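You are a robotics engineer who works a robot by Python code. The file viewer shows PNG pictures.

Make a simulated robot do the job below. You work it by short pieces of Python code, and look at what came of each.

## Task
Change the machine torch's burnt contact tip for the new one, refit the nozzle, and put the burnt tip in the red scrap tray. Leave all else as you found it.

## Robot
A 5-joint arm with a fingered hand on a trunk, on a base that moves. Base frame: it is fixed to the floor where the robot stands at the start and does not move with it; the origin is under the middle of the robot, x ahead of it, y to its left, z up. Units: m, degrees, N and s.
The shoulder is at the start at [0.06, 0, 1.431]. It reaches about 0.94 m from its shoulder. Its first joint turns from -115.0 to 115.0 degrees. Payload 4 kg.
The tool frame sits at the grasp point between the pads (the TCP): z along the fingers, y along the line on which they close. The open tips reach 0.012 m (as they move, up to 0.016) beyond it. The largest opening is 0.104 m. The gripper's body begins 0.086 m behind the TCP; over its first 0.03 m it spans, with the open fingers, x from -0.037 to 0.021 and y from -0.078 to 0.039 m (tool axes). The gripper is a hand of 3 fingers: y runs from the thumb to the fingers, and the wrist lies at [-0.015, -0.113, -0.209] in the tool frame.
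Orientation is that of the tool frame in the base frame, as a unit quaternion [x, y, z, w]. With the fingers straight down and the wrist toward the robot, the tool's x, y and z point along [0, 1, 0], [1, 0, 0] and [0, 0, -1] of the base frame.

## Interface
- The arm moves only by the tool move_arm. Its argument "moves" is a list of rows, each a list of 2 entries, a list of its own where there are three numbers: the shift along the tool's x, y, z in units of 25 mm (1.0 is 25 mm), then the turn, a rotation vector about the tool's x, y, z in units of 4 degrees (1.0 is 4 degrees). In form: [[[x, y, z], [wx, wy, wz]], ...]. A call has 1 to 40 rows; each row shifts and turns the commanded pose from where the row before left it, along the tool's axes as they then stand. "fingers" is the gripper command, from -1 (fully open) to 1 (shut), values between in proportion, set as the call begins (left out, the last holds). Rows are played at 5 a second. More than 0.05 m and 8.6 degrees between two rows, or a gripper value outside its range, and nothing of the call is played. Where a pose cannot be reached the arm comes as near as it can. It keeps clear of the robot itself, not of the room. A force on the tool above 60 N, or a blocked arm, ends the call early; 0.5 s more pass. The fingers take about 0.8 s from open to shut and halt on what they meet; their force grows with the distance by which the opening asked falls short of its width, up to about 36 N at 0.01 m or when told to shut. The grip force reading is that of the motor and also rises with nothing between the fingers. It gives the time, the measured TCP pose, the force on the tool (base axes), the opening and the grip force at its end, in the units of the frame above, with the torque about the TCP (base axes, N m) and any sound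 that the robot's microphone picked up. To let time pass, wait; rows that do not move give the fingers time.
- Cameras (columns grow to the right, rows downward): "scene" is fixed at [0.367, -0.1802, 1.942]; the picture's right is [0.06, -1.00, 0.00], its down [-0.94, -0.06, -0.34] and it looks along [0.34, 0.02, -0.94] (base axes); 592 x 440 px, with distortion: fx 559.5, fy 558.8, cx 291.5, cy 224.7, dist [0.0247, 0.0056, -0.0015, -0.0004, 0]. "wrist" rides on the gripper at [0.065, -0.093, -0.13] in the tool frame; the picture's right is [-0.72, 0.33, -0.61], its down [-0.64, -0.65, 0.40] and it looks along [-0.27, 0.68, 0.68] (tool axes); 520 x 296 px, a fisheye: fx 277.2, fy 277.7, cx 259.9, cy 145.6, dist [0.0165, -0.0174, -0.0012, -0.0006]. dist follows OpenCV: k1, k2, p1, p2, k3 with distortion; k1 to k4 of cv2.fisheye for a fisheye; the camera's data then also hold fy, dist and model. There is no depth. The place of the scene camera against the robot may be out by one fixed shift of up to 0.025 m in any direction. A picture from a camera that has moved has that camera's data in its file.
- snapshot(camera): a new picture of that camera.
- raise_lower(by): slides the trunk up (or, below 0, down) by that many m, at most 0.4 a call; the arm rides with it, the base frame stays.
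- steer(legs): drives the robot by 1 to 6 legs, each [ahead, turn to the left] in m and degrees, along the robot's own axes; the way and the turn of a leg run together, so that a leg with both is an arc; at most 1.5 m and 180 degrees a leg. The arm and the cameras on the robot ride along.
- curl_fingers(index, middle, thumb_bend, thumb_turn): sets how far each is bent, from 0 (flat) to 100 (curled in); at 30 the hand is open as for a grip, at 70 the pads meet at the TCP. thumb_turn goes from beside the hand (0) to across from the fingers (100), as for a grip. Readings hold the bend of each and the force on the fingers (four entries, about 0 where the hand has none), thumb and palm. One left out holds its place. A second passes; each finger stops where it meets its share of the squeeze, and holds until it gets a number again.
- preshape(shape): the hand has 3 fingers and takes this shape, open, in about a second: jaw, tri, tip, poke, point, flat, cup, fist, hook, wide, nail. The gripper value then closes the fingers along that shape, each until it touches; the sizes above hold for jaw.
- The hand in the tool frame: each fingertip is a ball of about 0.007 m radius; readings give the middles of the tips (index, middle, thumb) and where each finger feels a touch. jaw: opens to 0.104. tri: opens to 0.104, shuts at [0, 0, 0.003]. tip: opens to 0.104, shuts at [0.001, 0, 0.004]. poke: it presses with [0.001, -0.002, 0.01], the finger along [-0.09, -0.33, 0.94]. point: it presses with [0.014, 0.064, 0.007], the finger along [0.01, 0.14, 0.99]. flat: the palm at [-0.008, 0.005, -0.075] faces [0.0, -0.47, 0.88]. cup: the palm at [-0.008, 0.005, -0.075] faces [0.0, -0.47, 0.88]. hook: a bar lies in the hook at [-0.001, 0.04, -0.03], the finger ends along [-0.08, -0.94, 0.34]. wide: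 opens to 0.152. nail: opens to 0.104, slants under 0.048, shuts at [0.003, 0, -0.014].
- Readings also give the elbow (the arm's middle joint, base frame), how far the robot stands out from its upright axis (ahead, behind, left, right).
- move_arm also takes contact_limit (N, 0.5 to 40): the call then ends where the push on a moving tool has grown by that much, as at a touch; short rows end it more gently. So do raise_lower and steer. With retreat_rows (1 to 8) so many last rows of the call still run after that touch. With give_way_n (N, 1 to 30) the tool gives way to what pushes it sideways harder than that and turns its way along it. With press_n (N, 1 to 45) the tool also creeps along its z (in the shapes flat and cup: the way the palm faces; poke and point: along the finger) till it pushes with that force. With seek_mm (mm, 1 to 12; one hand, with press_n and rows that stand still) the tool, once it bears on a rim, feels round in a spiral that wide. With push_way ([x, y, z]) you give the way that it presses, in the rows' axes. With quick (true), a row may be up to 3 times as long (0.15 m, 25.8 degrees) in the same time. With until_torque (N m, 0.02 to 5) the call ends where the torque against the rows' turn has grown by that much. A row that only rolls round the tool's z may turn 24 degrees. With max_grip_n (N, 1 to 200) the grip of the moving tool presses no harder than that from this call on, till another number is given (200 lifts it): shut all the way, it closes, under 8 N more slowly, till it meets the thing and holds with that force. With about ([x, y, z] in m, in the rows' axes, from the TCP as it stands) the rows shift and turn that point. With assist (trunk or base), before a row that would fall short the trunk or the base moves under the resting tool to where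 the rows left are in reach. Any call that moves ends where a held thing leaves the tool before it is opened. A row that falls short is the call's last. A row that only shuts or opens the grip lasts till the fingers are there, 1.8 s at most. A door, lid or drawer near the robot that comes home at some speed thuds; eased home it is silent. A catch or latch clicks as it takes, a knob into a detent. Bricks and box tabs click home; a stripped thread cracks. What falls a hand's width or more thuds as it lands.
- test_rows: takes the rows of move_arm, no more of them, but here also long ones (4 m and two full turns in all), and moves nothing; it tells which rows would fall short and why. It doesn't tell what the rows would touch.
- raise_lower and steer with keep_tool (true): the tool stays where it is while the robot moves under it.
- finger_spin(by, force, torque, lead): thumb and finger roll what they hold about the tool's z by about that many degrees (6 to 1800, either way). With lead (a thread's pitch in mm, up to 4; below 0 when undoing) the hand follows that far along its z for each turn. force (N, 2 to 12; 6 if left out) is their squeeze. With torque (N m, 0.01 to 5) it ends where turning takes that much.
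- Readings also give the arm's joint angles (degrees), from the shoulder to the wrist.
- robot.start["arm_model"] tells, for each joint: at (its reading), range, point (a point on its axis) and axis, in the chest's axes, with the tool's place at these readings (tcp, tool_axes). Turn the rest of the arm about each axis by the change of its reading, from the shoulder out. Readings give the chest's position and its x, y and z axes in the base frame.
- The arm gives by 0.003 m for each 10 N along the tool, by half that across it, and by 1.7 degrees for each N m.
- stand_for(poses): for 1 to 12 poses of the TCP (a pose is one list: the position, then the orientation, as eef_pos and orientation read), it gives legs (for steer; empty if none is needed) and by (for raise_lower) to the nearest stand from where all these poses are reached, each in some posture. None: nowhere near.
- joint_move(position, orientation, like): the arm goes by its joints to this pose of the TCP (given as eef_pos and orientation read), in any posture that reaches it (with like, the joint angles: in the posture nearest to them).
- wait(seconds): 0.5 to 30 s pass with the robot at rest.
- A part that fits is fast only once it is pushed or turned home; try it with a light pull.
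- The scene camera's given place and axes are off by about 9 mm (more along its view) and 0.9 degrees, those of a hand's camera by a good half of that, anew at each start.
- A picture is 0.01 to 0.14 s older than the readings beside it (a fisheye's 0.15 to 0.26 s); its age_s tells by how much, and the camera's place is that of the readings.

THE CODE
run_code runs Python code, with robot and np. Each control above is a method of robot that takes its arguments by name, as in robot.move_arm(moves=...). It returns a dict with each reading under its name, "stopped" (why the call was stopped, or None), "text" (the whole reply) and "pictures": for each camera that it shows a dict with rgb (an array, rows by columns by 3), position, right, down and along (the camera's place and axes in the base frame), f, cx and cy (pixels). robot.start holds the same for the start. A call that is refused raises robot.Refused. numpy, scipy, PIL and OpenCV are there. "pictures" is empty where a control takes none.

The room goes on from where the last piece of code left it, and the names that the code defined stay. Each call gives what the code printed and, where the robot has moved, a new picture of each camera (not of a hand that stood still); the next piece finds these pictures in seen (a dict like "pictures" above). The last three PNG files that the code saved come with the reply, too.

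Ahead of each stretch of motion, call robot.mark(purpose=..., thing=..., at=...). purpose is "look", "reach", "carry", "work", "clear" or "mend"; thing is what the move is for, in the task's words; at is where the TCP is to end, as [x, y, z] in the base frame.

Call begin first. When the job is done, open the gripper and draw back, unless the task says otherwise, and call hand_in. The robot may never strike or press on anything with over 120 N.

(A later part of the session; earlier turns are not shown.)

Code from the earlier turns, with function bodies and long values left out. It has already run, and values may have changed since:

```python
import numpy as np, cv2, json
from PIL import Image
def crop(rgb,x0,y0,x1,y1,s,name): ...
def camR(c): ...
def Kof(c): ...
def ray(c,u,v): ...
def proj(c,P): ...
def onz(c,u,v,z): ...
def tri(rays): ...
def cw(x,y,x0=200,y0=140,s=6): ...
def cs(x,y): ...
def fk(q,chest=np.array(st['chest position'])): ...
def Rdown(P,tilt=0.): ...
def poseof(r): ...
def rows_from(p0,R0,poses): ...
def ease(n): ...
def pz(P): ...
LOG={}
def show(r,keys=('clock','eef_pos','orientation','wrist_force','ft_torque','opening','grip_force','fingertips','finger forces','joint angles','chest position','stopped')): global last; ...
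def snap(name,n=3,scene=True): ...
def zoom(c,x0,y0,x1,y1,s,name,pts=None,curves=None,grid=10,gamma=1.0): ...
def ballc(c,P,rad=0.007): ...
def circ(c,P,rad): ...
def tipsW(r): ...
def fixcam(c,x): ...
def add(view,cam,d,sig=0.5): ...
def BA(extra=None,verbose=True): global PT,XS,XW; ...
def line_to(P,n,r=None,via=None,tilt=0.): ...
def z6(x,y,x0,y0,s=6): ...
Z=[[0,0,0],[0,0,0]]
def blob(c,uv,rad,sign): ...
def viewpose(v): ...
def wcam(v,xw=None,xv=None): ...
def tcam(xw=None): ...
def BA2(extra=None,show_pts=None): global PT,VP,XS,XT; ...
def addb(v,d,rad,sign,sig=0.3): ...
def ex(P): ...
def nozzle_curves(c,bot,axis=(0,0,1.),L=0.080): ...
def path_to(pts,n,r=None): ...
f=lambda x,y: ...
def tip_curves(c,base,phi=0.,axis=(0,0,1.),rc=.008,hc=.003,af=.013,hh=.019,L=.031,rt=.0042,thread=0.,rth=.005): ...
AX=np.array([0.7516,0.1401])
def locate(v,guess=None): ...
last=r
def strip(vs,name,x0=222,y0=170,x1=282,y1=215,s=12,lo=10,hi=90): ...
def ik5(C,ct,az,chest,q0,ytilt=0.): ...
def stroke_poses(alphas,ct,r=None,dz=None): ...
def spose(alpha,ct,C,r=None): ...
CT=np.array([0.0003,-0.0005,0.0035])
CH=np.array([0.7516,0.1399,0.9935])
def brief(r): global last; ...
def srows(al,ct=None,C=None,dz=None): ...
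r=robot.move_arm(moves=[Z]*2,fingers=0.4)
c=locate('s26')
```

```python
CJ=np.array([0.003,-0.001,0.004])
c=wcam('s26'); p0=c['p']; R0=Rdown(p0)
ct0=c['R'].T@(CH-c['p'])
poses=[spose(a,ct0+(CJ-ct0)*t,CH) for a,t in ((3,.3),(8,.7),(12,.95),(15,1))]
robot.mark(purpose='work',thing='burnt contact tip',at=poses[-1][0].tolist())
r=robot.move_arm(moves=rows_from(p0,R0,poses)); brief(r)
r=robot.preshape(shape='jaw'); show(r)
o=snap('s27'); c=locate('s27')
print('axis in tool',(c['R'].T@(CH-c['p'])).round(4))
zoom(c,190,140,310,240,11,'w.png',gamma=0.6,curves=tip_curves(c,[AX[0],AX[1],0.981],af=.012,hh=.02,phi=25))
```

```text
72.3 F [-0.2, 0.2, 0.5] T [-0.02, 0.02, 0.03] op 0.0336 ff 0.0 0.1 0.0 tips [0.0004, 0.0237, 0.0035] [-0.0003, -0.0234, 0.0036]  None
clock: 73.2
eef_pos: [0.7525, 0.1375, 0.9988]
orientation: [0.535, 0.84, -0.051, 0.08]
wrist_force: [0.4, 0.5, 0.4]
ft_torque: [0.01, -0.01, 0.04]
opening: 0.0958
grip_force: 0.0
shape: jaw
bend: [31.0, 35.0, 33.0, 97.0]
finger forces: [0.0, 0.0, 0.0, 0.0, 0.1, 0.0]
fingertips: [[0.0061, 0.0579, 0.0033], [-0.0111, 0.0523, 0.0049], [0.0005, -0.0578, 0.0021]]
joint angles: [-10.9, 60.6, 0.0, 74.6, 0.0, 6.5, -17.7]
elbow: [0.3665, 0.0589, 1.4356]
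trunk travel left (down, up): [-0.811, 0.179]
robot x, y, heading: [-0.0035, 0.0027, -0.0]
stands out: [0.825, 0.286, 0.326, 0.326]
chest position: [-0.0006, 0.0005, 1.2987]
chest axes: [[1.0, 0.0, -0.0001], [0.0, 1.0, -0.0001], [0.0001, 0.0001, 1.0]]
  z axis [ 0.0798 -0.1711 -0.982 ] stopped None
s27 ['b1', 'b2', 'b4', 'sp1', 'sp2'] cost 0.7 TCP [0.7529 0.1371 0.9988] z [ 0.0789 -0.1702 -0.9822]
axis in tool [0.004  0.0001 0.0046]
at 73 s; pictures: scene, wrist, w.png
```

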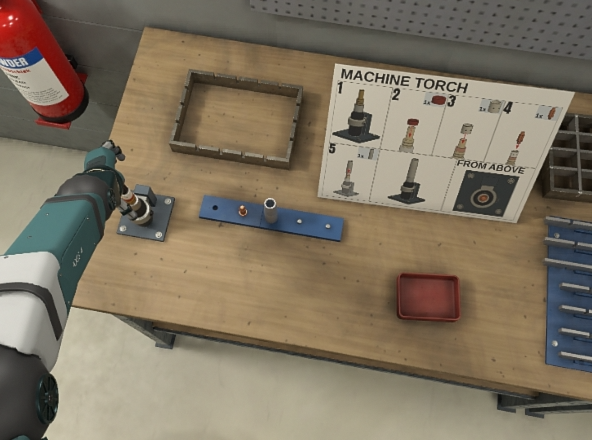

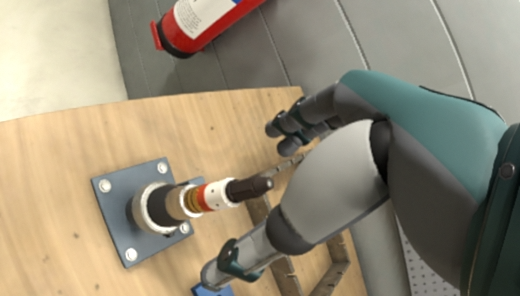

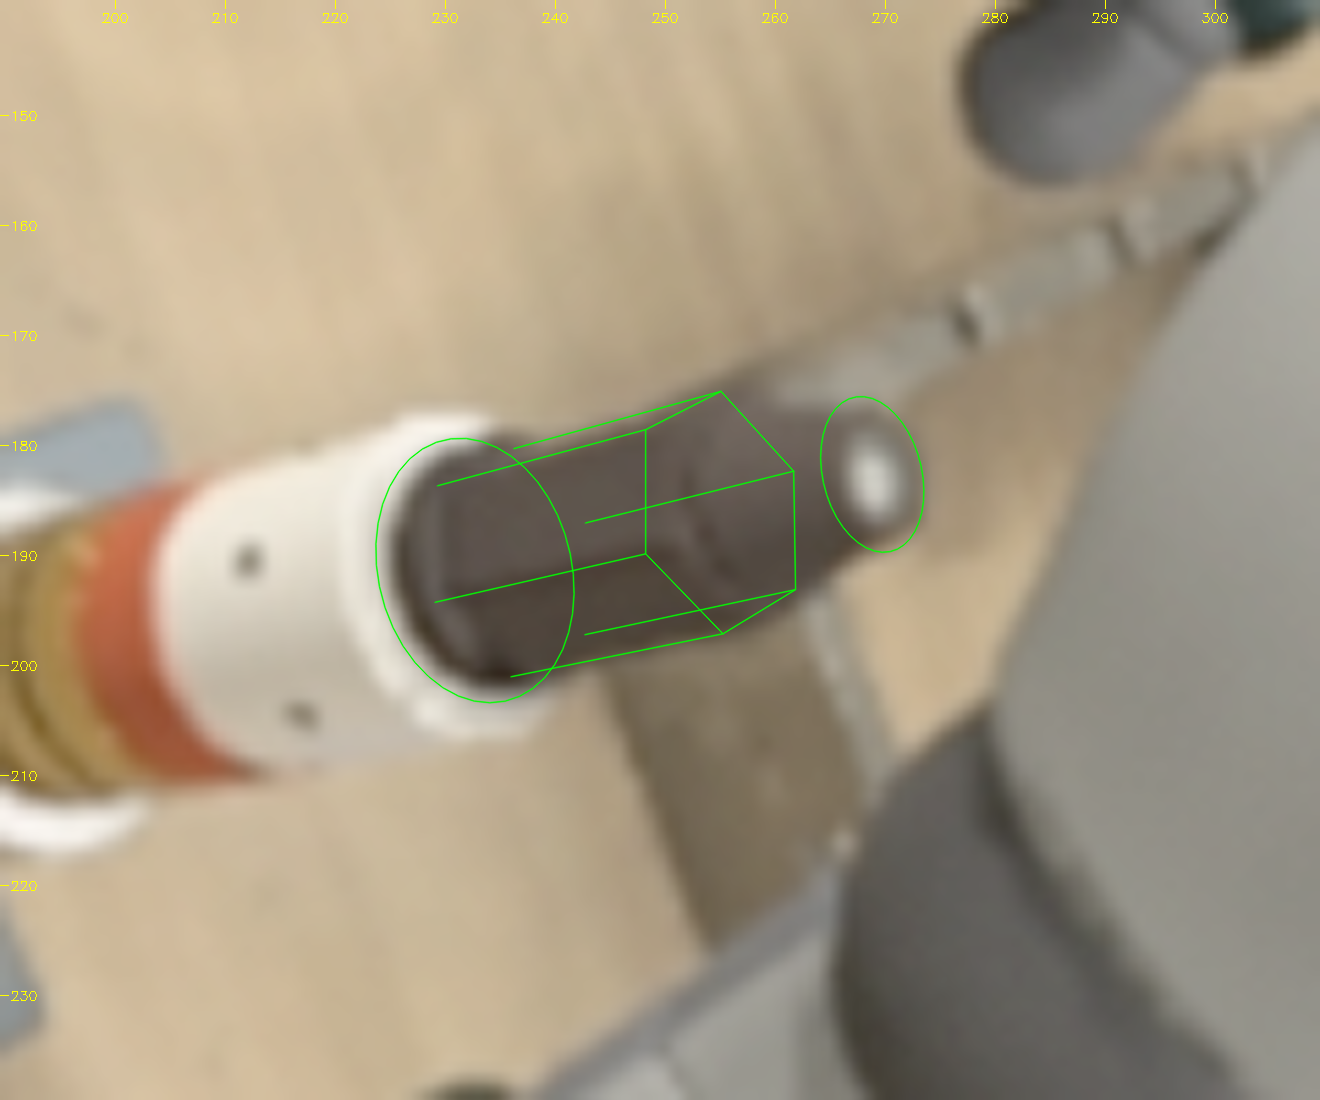

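```python
r=robot.move_arm(moves=[Z]*9,fingers=1,max_grip_n=200); show(r)
o=snap('s28'); c=locate('s28')
print('axis in tool',(c['R'].T@(CH-c['p'])).round(4))
zoom(c,190,140,310,240,11,'w.png',gamma=0.6)
```

```text
clock: 79.2
eef_pos: [0.7546, 0.1383, 1.0011]
orientation: [0.537, 0.838, -0.048, 0.082]
wrist_force: [3.8, 0.9, 2.7]
mean force: [1.34, 0.54, 0.46]
ft_torque: [0.1, -0.16, -0.13]
opening: 0.0002
grip_force: 36.3
shape: jaw
bend: [65.0, 76.0, 62.0, 100.0]
finger forces: [29.2, 0.0, 0.0, 0.0, 27.6, 0.0]
fingertips: [[0.0065, 0.0077, 0.0059], [-0.01, -0.0109, -0.003], [0.0019, -0.0126, 0.0005]]
touch: [[0.0077, 0.0047, 0.0064], -, [0.0022, -0.0078, 0.0011]]
joint angles: [-10.9, 60.4, 0.0, 74.7, 0.0, 6.0, -17.5]
elbow: [0.3685, 0.0612, 1.4333]
joints allow a turn about the tool's z of: [0.0, 0.0]
trunk travel left (down, up): [-0.811, 0.179]
robot x, y, heading: [-0.0035, 0.0027, -0.0]
stands out: [0.794, 0.286, 0.326, 0.326]
chest position: [-0.0004, 0.0006, 1.2987]
chest axes: [[1.0, 0.0, -0.0002], [0.0, 1.0, -0.0002], [0.0002, 0.0002, 1.0]]
  z axis [ 0.0859 -0.1686 -0.9819] stopped None
s28 ['b1', 'b2', 'b4', 'sp1', 'sp2'] cost 0.7 TCP [0.7543 0.1375 1.0004] z [ 0.086  -0.1686 -0.9819]
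axis in tool [ 0.0046 -0.0015  0.0061]
at 79 s; pictures: scene, wrist, w.png
```

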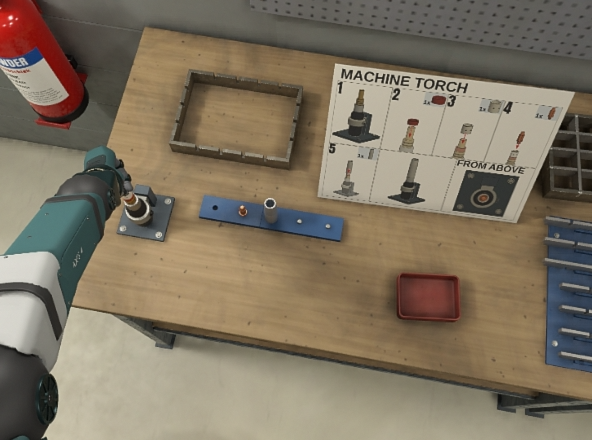

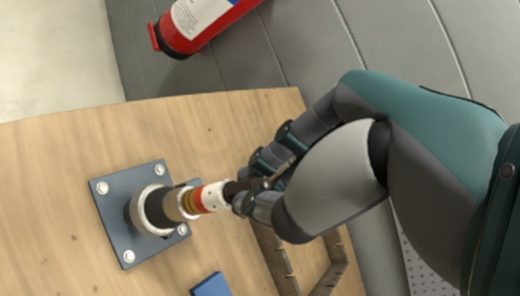

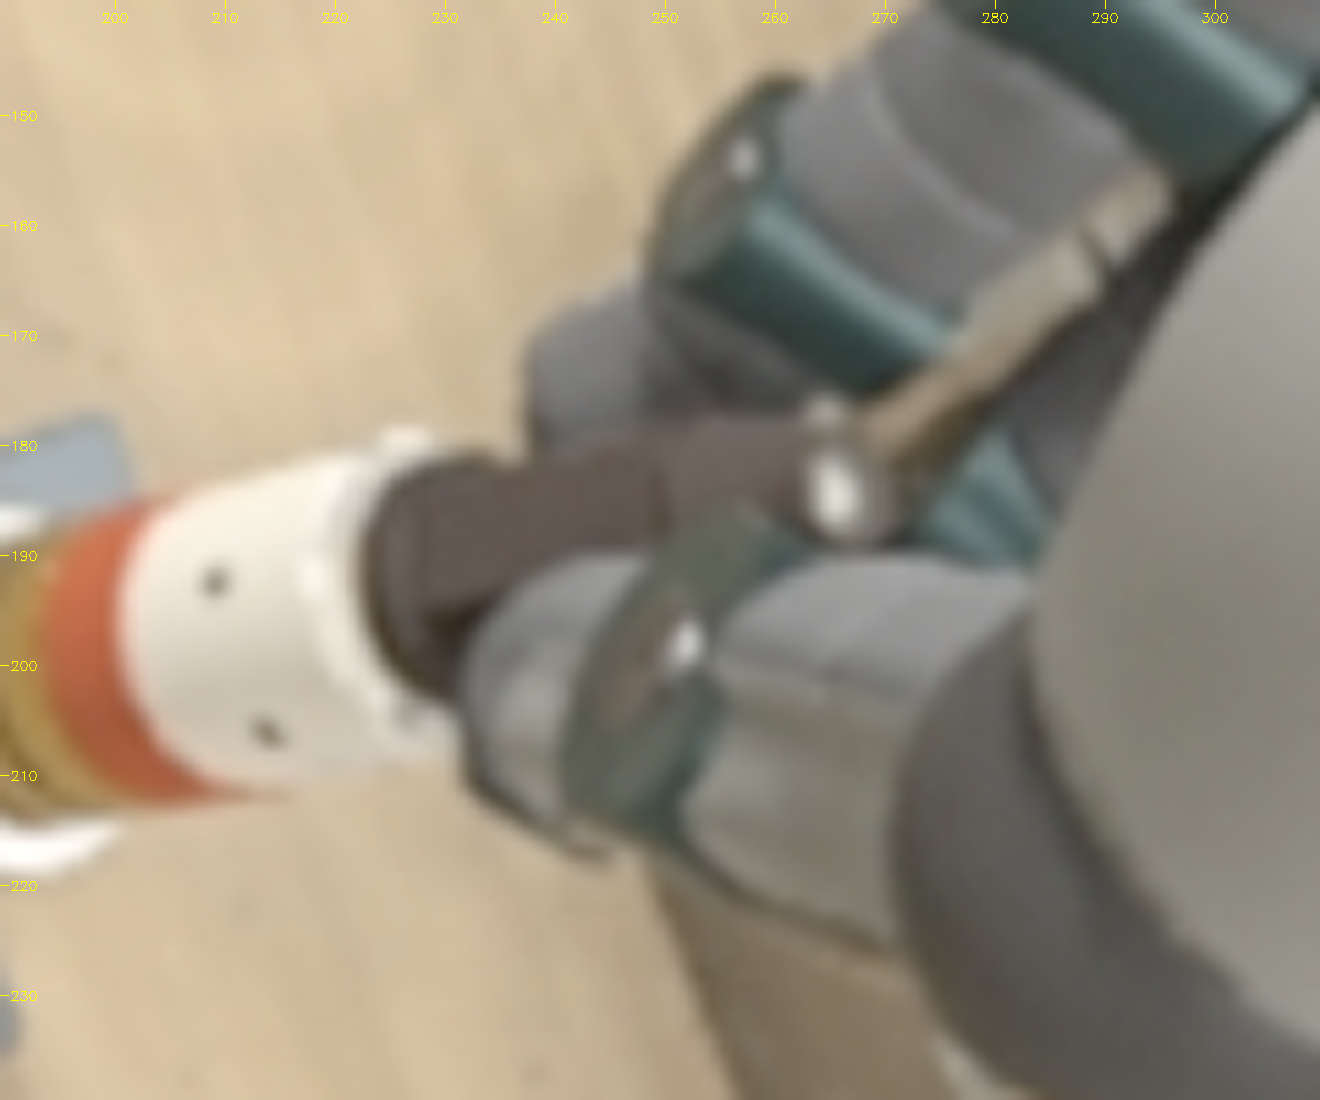

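```python
p0,R0=poseof(last)
xh=R0[:,0].copy(); xh[2]=0; xh/=np.linalg.norm(xh); dx=R0.T@xh
tot=0
for i in range(3):
    r=robot.move_arm(moves=[[(dx*0.0012/.025).tolist(),[0,0,0]]]*2); brief(r); tot+=0.0024; print('   ',r['eef_pos'])
    if r['stopped'] or np.linalg.norm(r['wrist_force'])>24 or r['finger forces'][0]<15 or r['ft_torque'][2]>-0.04: break
o=snap('s29'); c=locate('s29')
print('axis in tool',(c['R'].T@(CH-c['p'])).round(4))
zoom(c,190,140,310,240,11,'w.png',gamma=0.6)
```

```text
79.9 F [4.9, -2.6, 3.0] T [0.08, -0.17, -0.15] op 0.0002 ff 30.1 0.0 29.0 tips [0.0065, 0.0077, 0.0059] [0.0019, -0.0126, 0.0005]  None
    [0.7546, 0.1388, 1.001]
80.3 F [8.2, -6.2, 3.0] T [0.07, -0.2, -0.1] op 0.0002 ff 30.3 0.1 28.3 tips [0.0065, 0.0077, 0.0059] [0.0019, -0.0126, 0.0005]  None
    [0.7549, 0.1383, 0.9991]
80.9 F [10.0, -11.4, 0.3] T [0.06, -0.27, -0.13] op 0.0002 ff 29.9 7.3 28.1 tips [0.0065, 0.0077, 0.0059] [0.0008, -0.012, 0.0011]  None
    [0.7547, 0.1387, 0.9992]
s29 ['b1', 'b2', 'b4', 'sp1', 'sp2'] cost 1.2 TCP [0.754  0.138  1.0003] z [ 0.0892 -0.1665 -0.982 ]
axis in tool [ 0.004  -0.0015  0.0061]
at 81 s; pictures: scene, wrist, w.png
```

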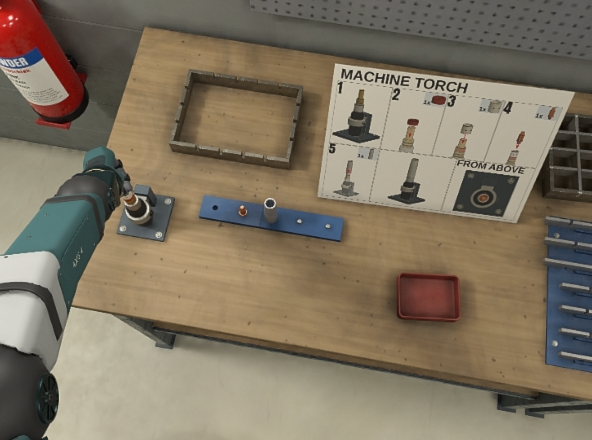

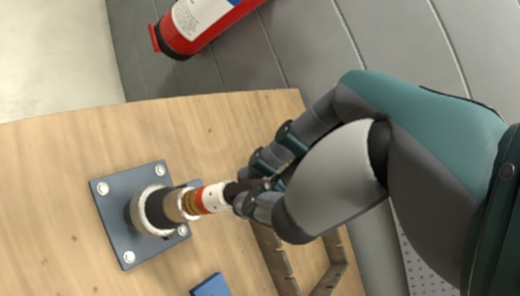

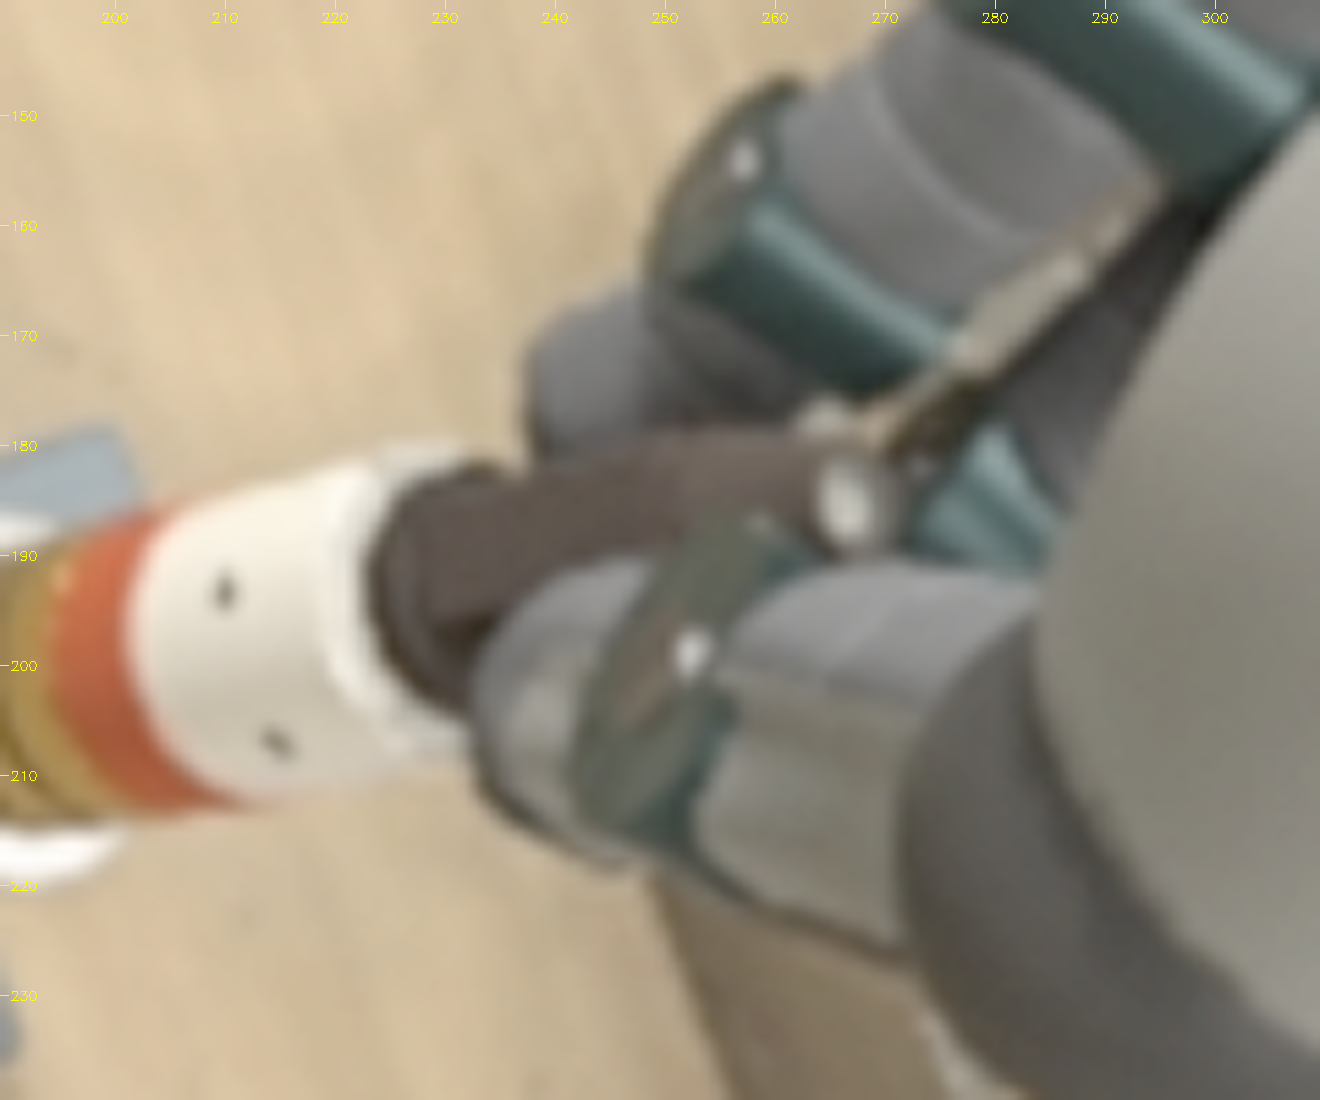

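```python
r=robot.move_arm(moves=[[(-dx*tot/2/.025).tolist(),[0,0,0]]]*2); brief(r)
CJ=np.array([0.004,-0.001,0.005]); al=15
for a in (20,25,30):
    r=robot.move_arm(moves=srows((al,(al+a)/2,a),ct=CJ)); brief(r); al=a; print('   ',r['eef_pos'],r['fingertips'][1])
    if r['stopped'] or r['finger forces'][0]<15 or r['ft_torque'][2]>-0.04: break
o=snap('s30'); c=locate('s30')
print('axis in tool',(c['R'].T@(CH-c['p'])).round(4))
zoom(c,190,140,310,240,11,'w.png',gamma=0.6,curves=tip_curves(c,[AX[0],AX[1],0.981],af=.012,hh=.02,phi=25))
```

```text
81.8 F [5.8, -0.4, 2.5] T [0.1, -0.17, -0.06] op 0.0002 ff 30.9 0.1 27.6 tips [0.0065, 0.0077, 0.0059] [0.0021, -0.0117, 0.0005]  None
82.6 F [5.1, 0.0, 1.0] T [0.14, -0.17, -0.21] op 0.0002 ff 31.0 0.0 26.8 tips [0.0065, 0.0077, 0.0059] [0.0032, -0.0121, 0.0008]  None
    [0.7553, 0.1382, 0.9996] [-0.01, -0.0109, -0.003]
83.5 F [4.4, -1.3, 3.1] T [0.2, -0.16, -0.13] op 0.0002 ff 30.9 0.1 27.9 tips [0.0065, 0.0077, 0.0059] [0.0032, -0.0121, 0.0008]  None
    [0.7559, 0.1388, 1.0004] [-0.0097, -0.0113, -0.0029]
84.3 F [6.8, -2.6, 3.2] T [0.25, -0.09, -0.09] op 0.0002 ff 30.9 3.8 27.6 tips [0.0065, 0.0077, 0.0059] [0.0034, -0.0131, 0.0014]  None
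    [0.7536, 0.14, 1.0] [-0.0097, -0.0113, -0.0029]
s30 ['b1', 'b2', 'b4', 'sp1', 'sp2'] cost 2.8 TCP [0.7541 0.1393 1.0008] z [ 0.2647 -0.3018 -0.9159]
axis in tool [ 0.0049 -0.0016  0.0059]
at 84 s; pictures: scene, wrist, w.png
```

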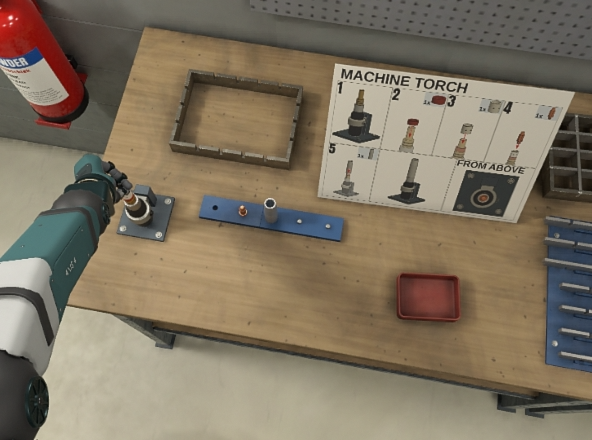

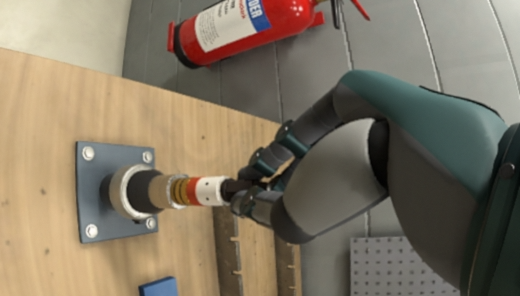

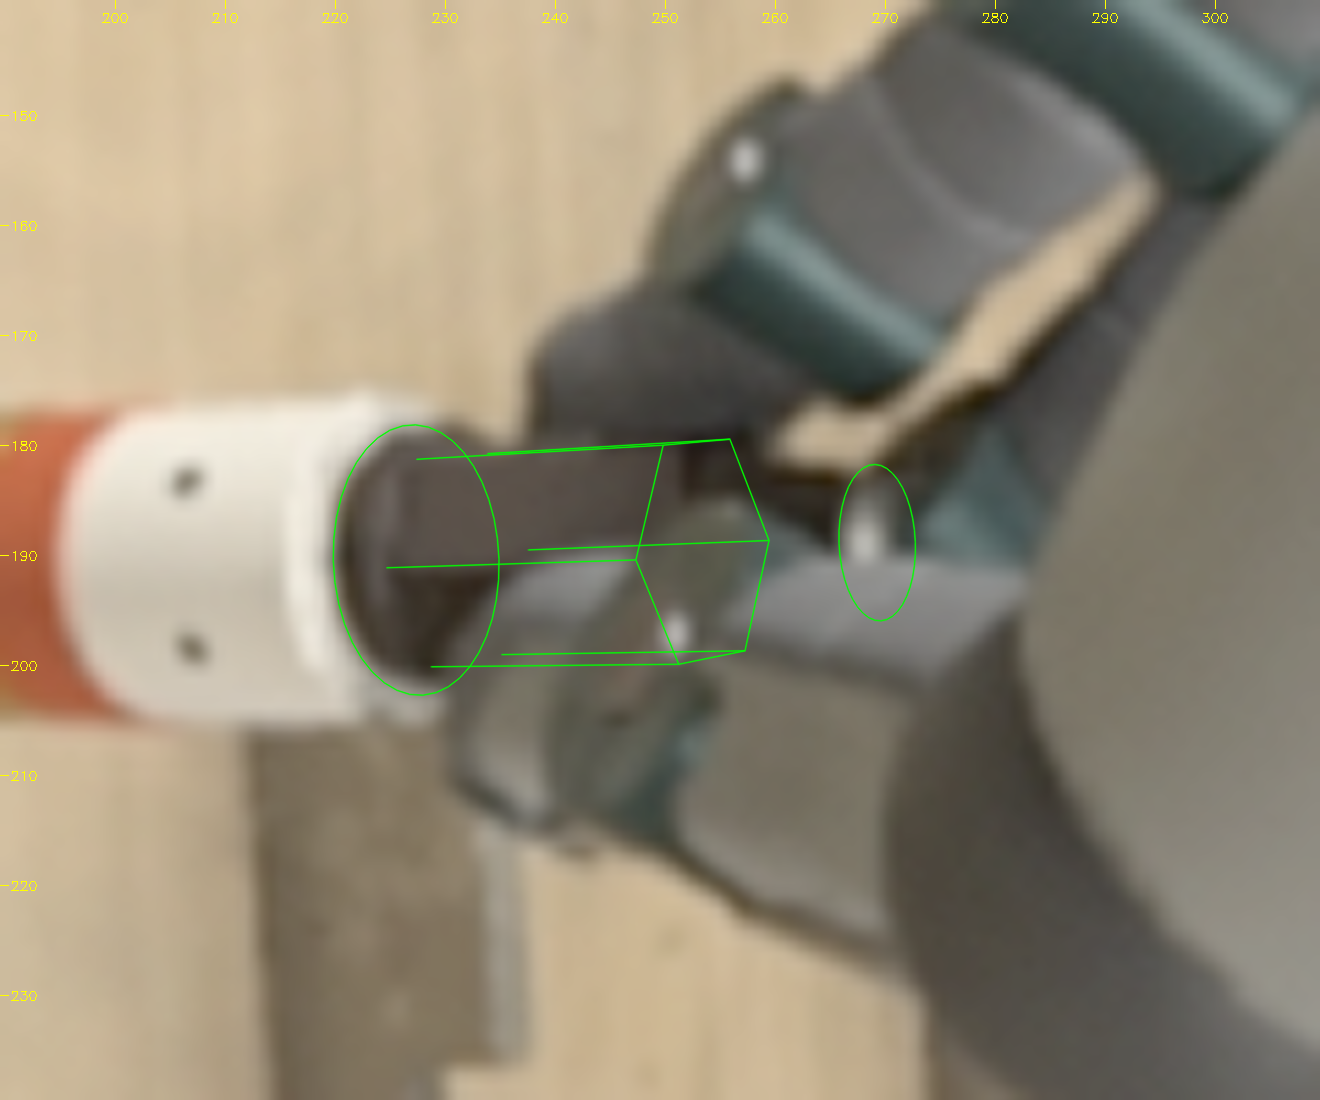

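```python
p0,R0=poseof(last); up=R0.T@np.array([0,0,1.])
r=robot.move_arm(moves=[[(up*0.0015/.025).tolist(),[0,0,0]]]*4,contact_limit=15); show(r)
o=snap('s31'); c=locate('s31')
zoom(c,190,140,310,240,11,'w.png',gamma=0.6,curves=tip_curves(c,[AX[0],AX[1],0.981],af=.012,hh=.02,phi=25))
```

```text
clock: 85.3
eef_pos: [0.7535, 0.1402, 1.0005]
orientation: [0.414, 0.887, -0.085, 0.185]
wrist_force: [7.3, -1.6, -6.6]
ft_torque: [0.22, -0.12, -0.07]
opening: 0.0002
grip_force: 35.7
shape: jaw
bend: [65.0, 76.0, 62.0, 100.0]
finger forces: [30.0, 4.1, 0.1, 0.1, 26.2, 0.0]
fingertips: [[0.0065, 0.0089, 0.0058], [-0.0094, -0.0112, -0.0024], [0.0034, -0.0131, 0.0014]]
touch: [[0.0061, 0.0049, 0.0051], [-0.0055, -0.004, -0.0067], [0.0019, -0.0072, 0.0007]]
joint angles: [-12.1, 59.1, 0.0, 79.4, 0.0, -1.6, -35.8]
elbow: [0.3625, 0.0648, 1.4394]
joints allow a turn about the tool's z of: [0.0, 0.0]
trunk travel left (down, up): [-0.811, 0.179]
robot x, y, heading: [-0.0035, 0.0027, -0.0]
stands out: [0.786, 0.286, 0.326, 0.326]
chest position: [0.0002, -0.0001, 1.2972]
chest axes: [[1.0, -0.0001, -0.0013], [0.0001, 1.0, 0.0001], [0.0013, -0.0001, 1.0]]
  z axis [ 0.2579 -0.3041 -0.9171] stopped None
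s31 ['b1', 'b2', 'b4', 'sp1', 'sp2'] cost 1.8 TCP [0.7543 0.1394 1.0015] z [ 0.2598 -0.3034 -0.9168]
at 85 s; pictures: scene, wrist, w.png
```

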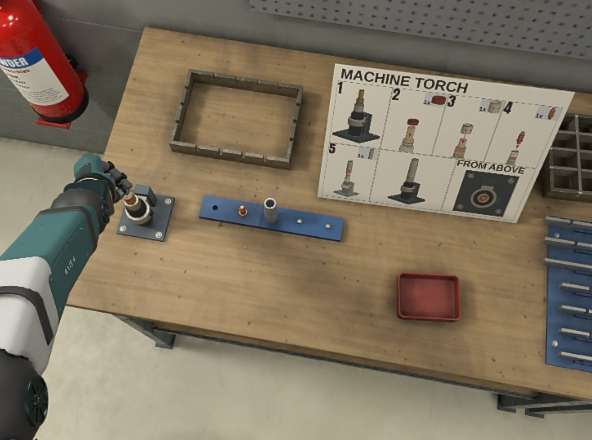

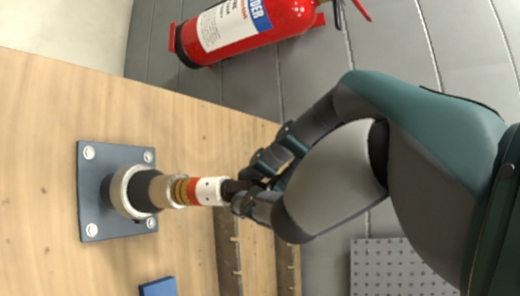

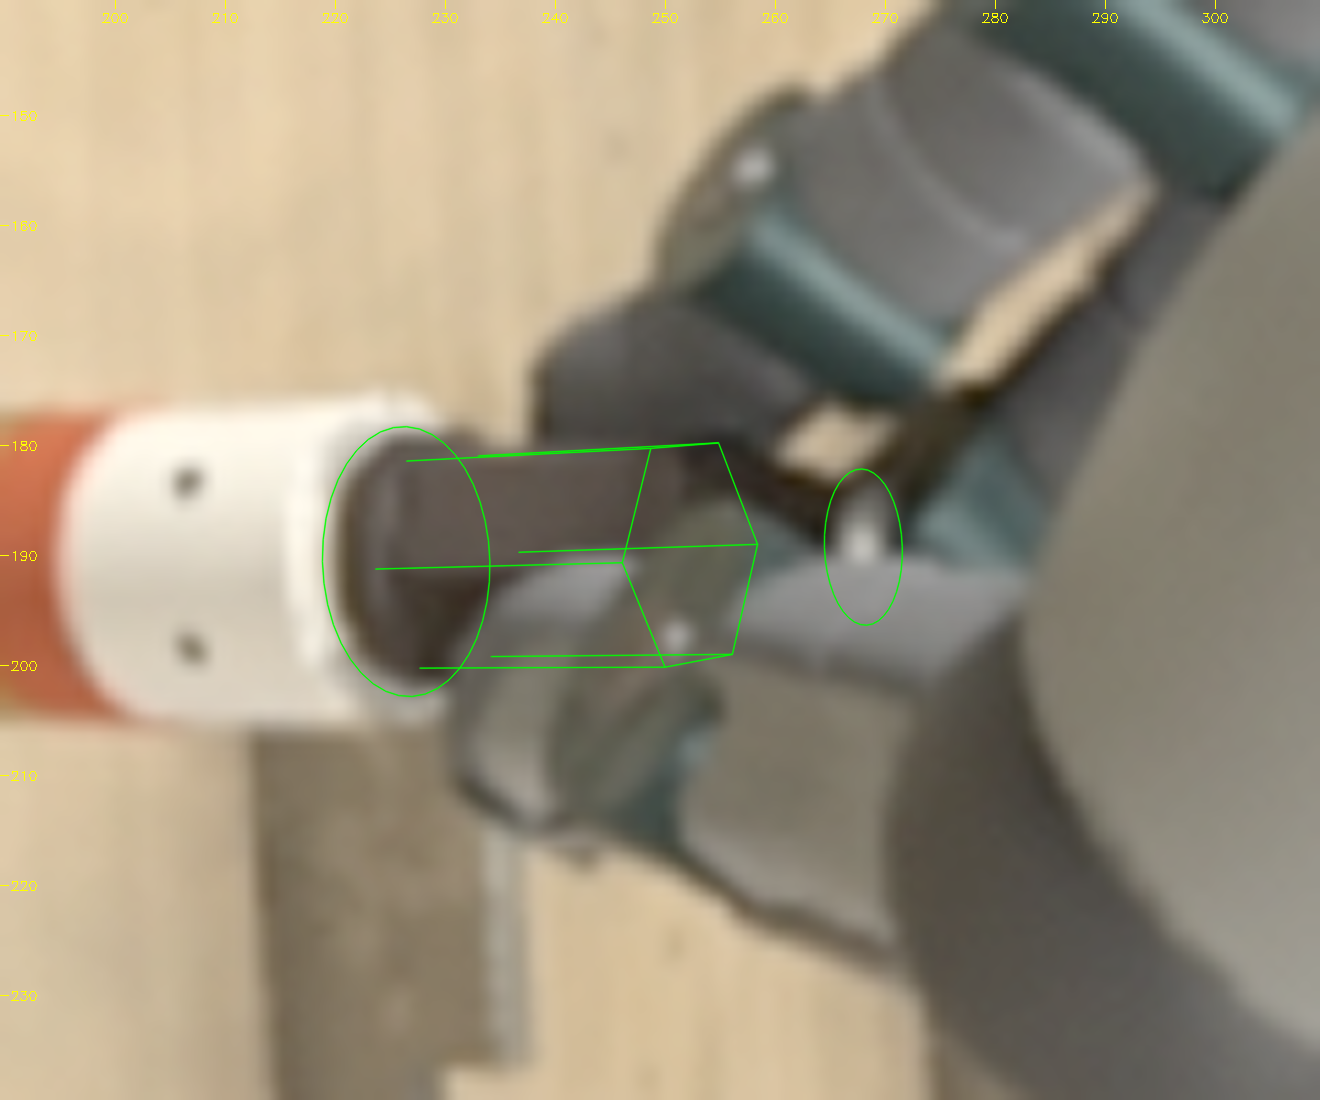

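```python
r=robot.move_arm(moves=[[(up*0.002/.025).tolist(),[0,0,0]]]*4,contact_limit=13); show(r)
o=snap('s32'); c=locate('s32')
zoom(c,190,140,310,240,11,'w.png',gamma=0.6,curves=tip_curves(c,[AX[0],AX[1],0.981],af=.012,hh=.02,phi=25))
# denoised card from all scene pictures so far
A=np.mean([np.asarray(LOG[k]['scene']['rgb'],float) for k in LOG if 'scene' in LOG[k]],0)
im=Image.fromarray(np.clip(A,0,255).astype(np.uint8)[90:175,385:570]).resize((185*8,85*8),Image.BICUBIC); im.save('card.png')
```

```text
clock: 87.0
eef_pos: [0.7545, 0.1394, 1.002]
orientation: [0.415, 0.887, -0.085, 0.186]
wrist_force: [7.6, -0.5, -5.3]
ft_torque: [0.13, -0.1, -0.07]
opening: 0.0002
grip_force: 36.0
shape: jaw
bend: [64.0, 76.0, 63.0, 100.0]
finger forces: [29.1, 2.9, 0.0, 0.0, 25.5, 0.0]
fingertips: [[0.0067, 0.0089, 0.0059], [-0.0103, -0.012, -0.0024], [0.0027, -0.0125, 0.0014]]
touch: [[0.0062, 0.0059, 0.0054], [-0.0052, -0.0038, -0.0068], [0.0034, -0.0077, 0.0009]]
joint angles: [-12.0, 58.9, 0.0, 79.7, 0.0, -1.8, -35.9]
elbow: [0.3639, 0.0634, 1.4387]
joints allow a turn about the tool's z of: [0.0, 0.0]
trunk travel left (down, up): [-0.811, 0.179]
robot x, y, heading: [-0.0035, 0.0027, -0.0]
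stands out: [0.784, 0.286, 0.326, 0.326]
chest position: [0.0002, 0.0001, 1.2975]
chest axes: [[1.0, 0.0, -0.0013], [0.0, 1.0, -0.0001], [0.0013, 0.0001, 1.0]]
stopped in row 4: the force on the tool changed by as much as was asked; the commanded pose now lies on the row's line, as far along as the tool got
  z axis [ 0.2592 -0.3049 -0.9164] stopped stopped in row 4: the force on the tool changed by as much as was asked; the commanded pose now lies on the row's line, as far along as the tool got
s32 ['b1', 'b2', 'b4', 'sp1', 'sp2'] cost 2.1 TCP [0.754  0.1388 1.0023] z [ 0.2604 -0.306  -0.9157]
at 87 s; pictures: scene, wrist, w.png, card.png
```

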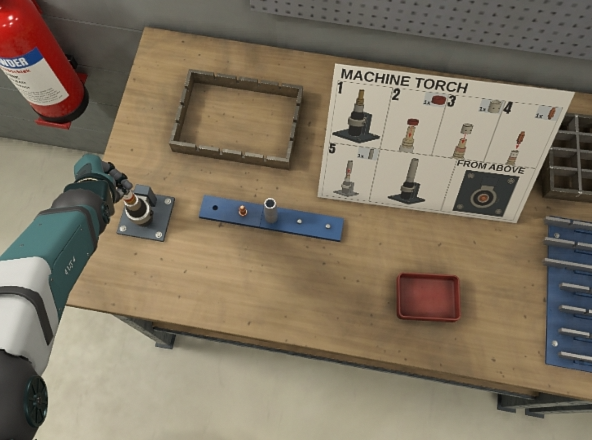

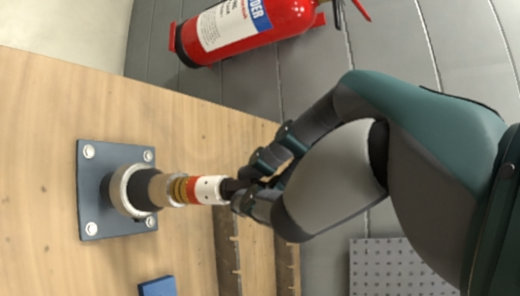

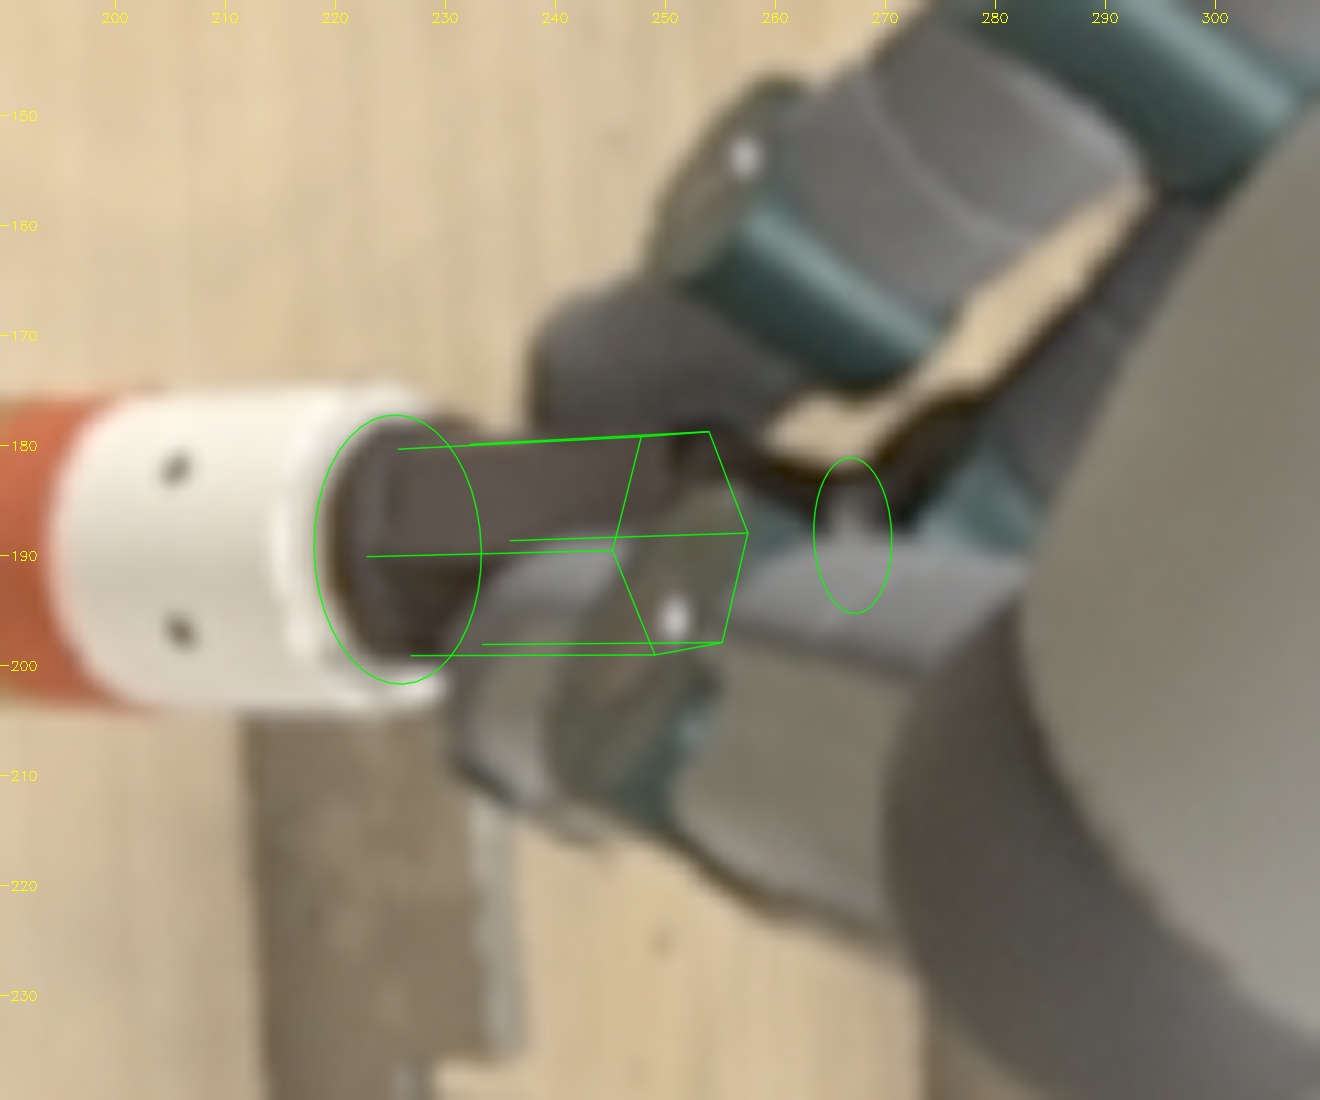

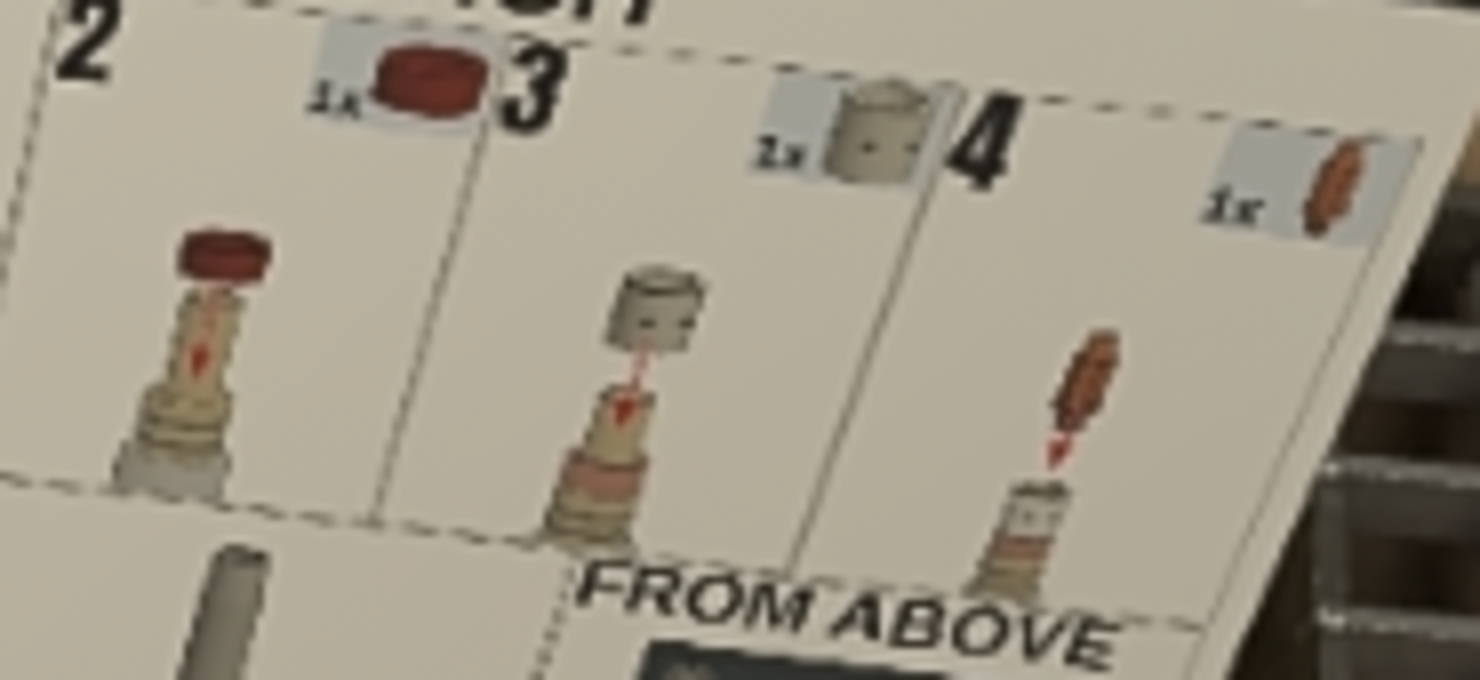

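```python
r=robot.move_arm(moves=[Z]*2,fingers=0.4); brief(r)
o=snap('s33'); c=locate('s33')
ct0=c['R'].T@(CH-c['p']); print('axis in tool',ct0.round(4))
zoom(c,190,140,310,240,11,'w.png',gamma=0.6,curves=tip_curves(c,[AX[0],AX[1],0.981],af=.012,hh=.02,phi=25))
```

```text
89.2 F [0.24, -0.69, 0.52] T [-0.02, 0.03, 0.0] op 0.034 ff 0.1 0.0 0.0 tips [0.0061, 0.0231, 0.0044] [-0.0004, -0.0246, 0.003]  None
s33 ['b1', 'b2', 'b4', 'sp1', 'sp2'] cost 1.3 TCP [0.7542 0.1388 1.0019] z [ 0.2611 -0.303  -0.9165]
axis in tool [ 0.0056 -0.0014  0.0067]
at 89 s; pictures: scene, wrist, w.png
```

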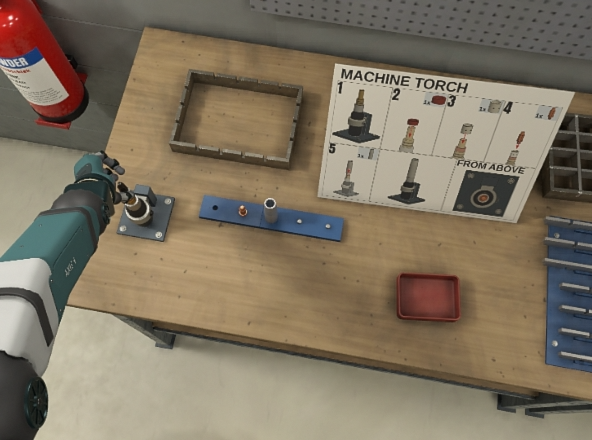

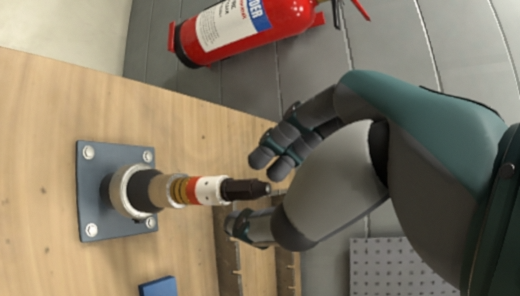

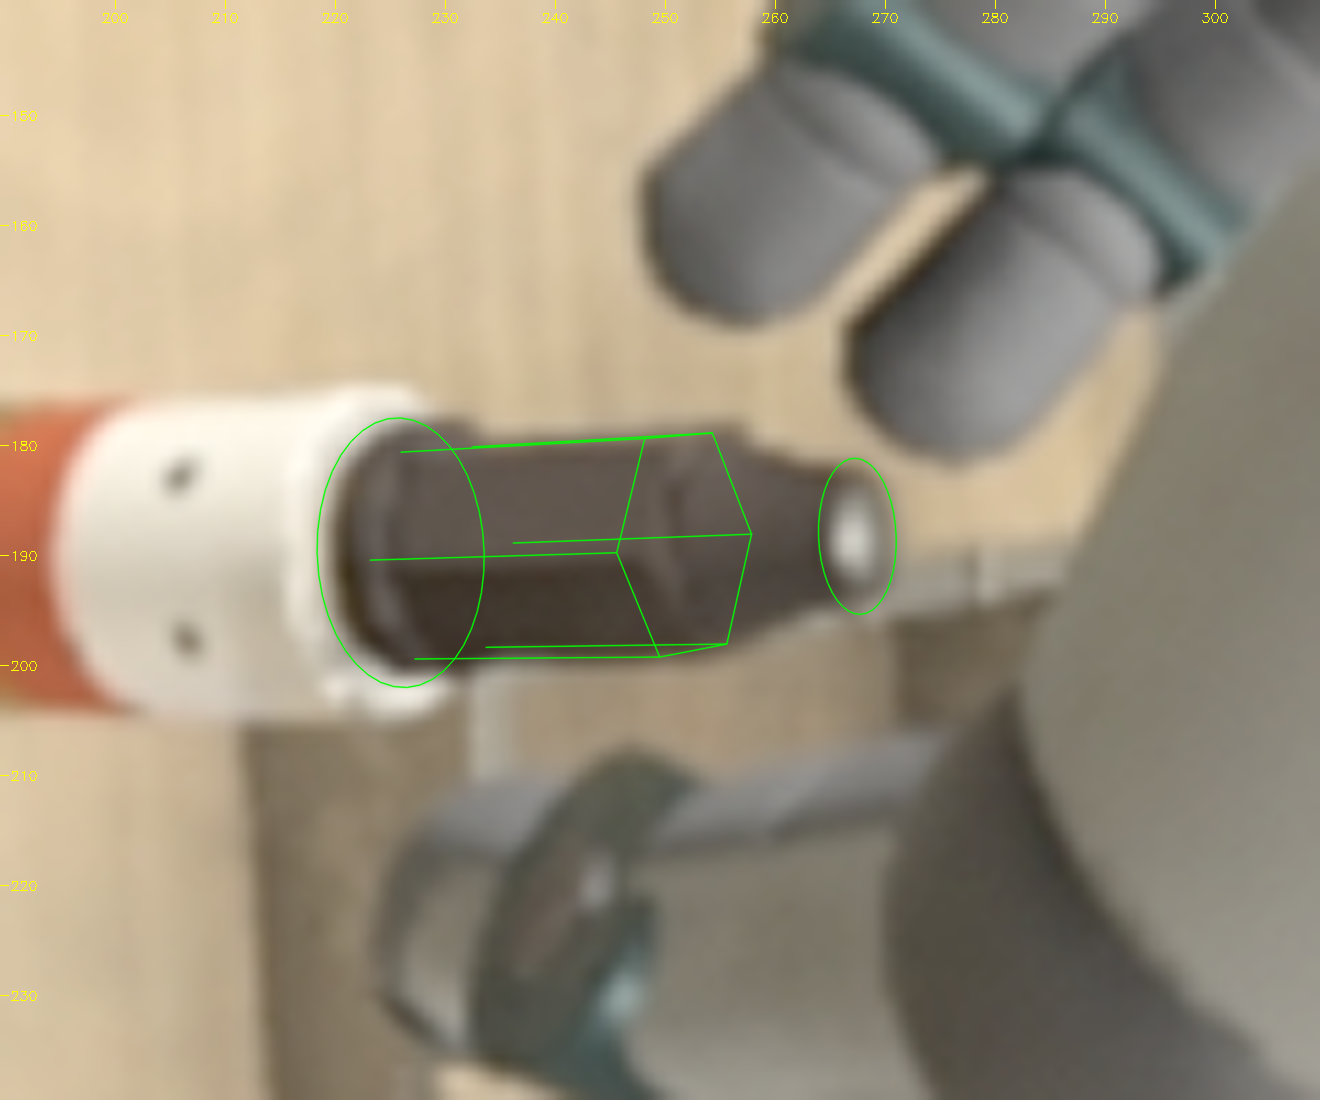

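```python
from scipy.ndimage import map_coordinates
def hexprof(v,z0=0.988,z1=0.996,axy=None):
    c=wcam(v); axy=AX if axy is None else axy
    d=c['position'][:2]-axy; azc=np.arctan2(d[1],d[0]); e=np.array([np.cos(azc),np.sin(azc),0]); t=np.array([-e[1],e[0],0])
    g=np.asarray(c['rgb'],float).mean(2); s=np.arange(-10,10.01,.1)*1e-3; pr=[]
    for z in np.linspace(z0,z1,9):
        uv=proj(c,np.r_[axy,z]+np.outer(s,t)+e*0.003); pr.append(map_coordinates(g,[uv[:,1],uv[:,0]],order=3))
    return s*1e3,np.mean(pr,0),np.degrees(azc)
img=np.full((900,1200,3),255,np.uint8)
for i,v in enumerate(['s16','s22','s26','s27','s33']):
    s,p,azc=hexprof(v); g=np.gradient(p,s)
    m=(np.abs(s)<5); k=np.argmin(np.where(m,g,9e9))
    lo=np.argmin(np.where((s<-5)&(s>-9),g,9e9)); hi=np.argmax(np.where((s>5)&(s<9),g,-9e9))
    mid=(s[lo]+s[hi])/2
    print(v,'cam az',round(azc,1),'edge',s[k].round(2),'sil',s[lo].round(2),s[hi].round(2),'edge az (sil)',round(azc+np.degrees(np.arcsin((s[k]-mid)/7.2)),1),'(axis)',round(azc+np.degrees(np.arcsin(s[k]/7.2)),1))
    pts=np.stack([(s+10)*60,880-np.clip(p,0,120)*7],1).astype(np.int32); col=[(255,0,0),(0,160,0),(0,0,255),(200,120,0),(0,0,0)][i]
    cv2.polylines(img,[pts],False,col,2); cv2.putText(img,v,(20,500+30*i),0,.8,col,2)
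for x in range(0,1201,60): cv2.line(img,(x,880),(x,899),(0,0,0),1)
Image.fromarray(img).save('prof.png')
```

```text
s16 cam az 157.3 edge 1.4 sil -7.1 6.6 edge az (sil) 170.6 (axis) 168.5
s22 cam az 157.8 edge -4.7 sil -6.8 5.5 edge az (sil) 123.6 (axis) 117.1
s26 cam az 156.4 edge 1.5 sil -7.3 6.5 edge az (sil) 171.7 (axis) 168.5
s27 cam az 164.6 edge 0.9 sil -7.1 7.0 edge az (sil) 172.2 (axis) 171.8
s33 cam az 171.9 edge 0.9 sil -6.4 6.7 edge az (sil) 177.9 (axis) 179.1
at 89 s; pictures: prof.png
```

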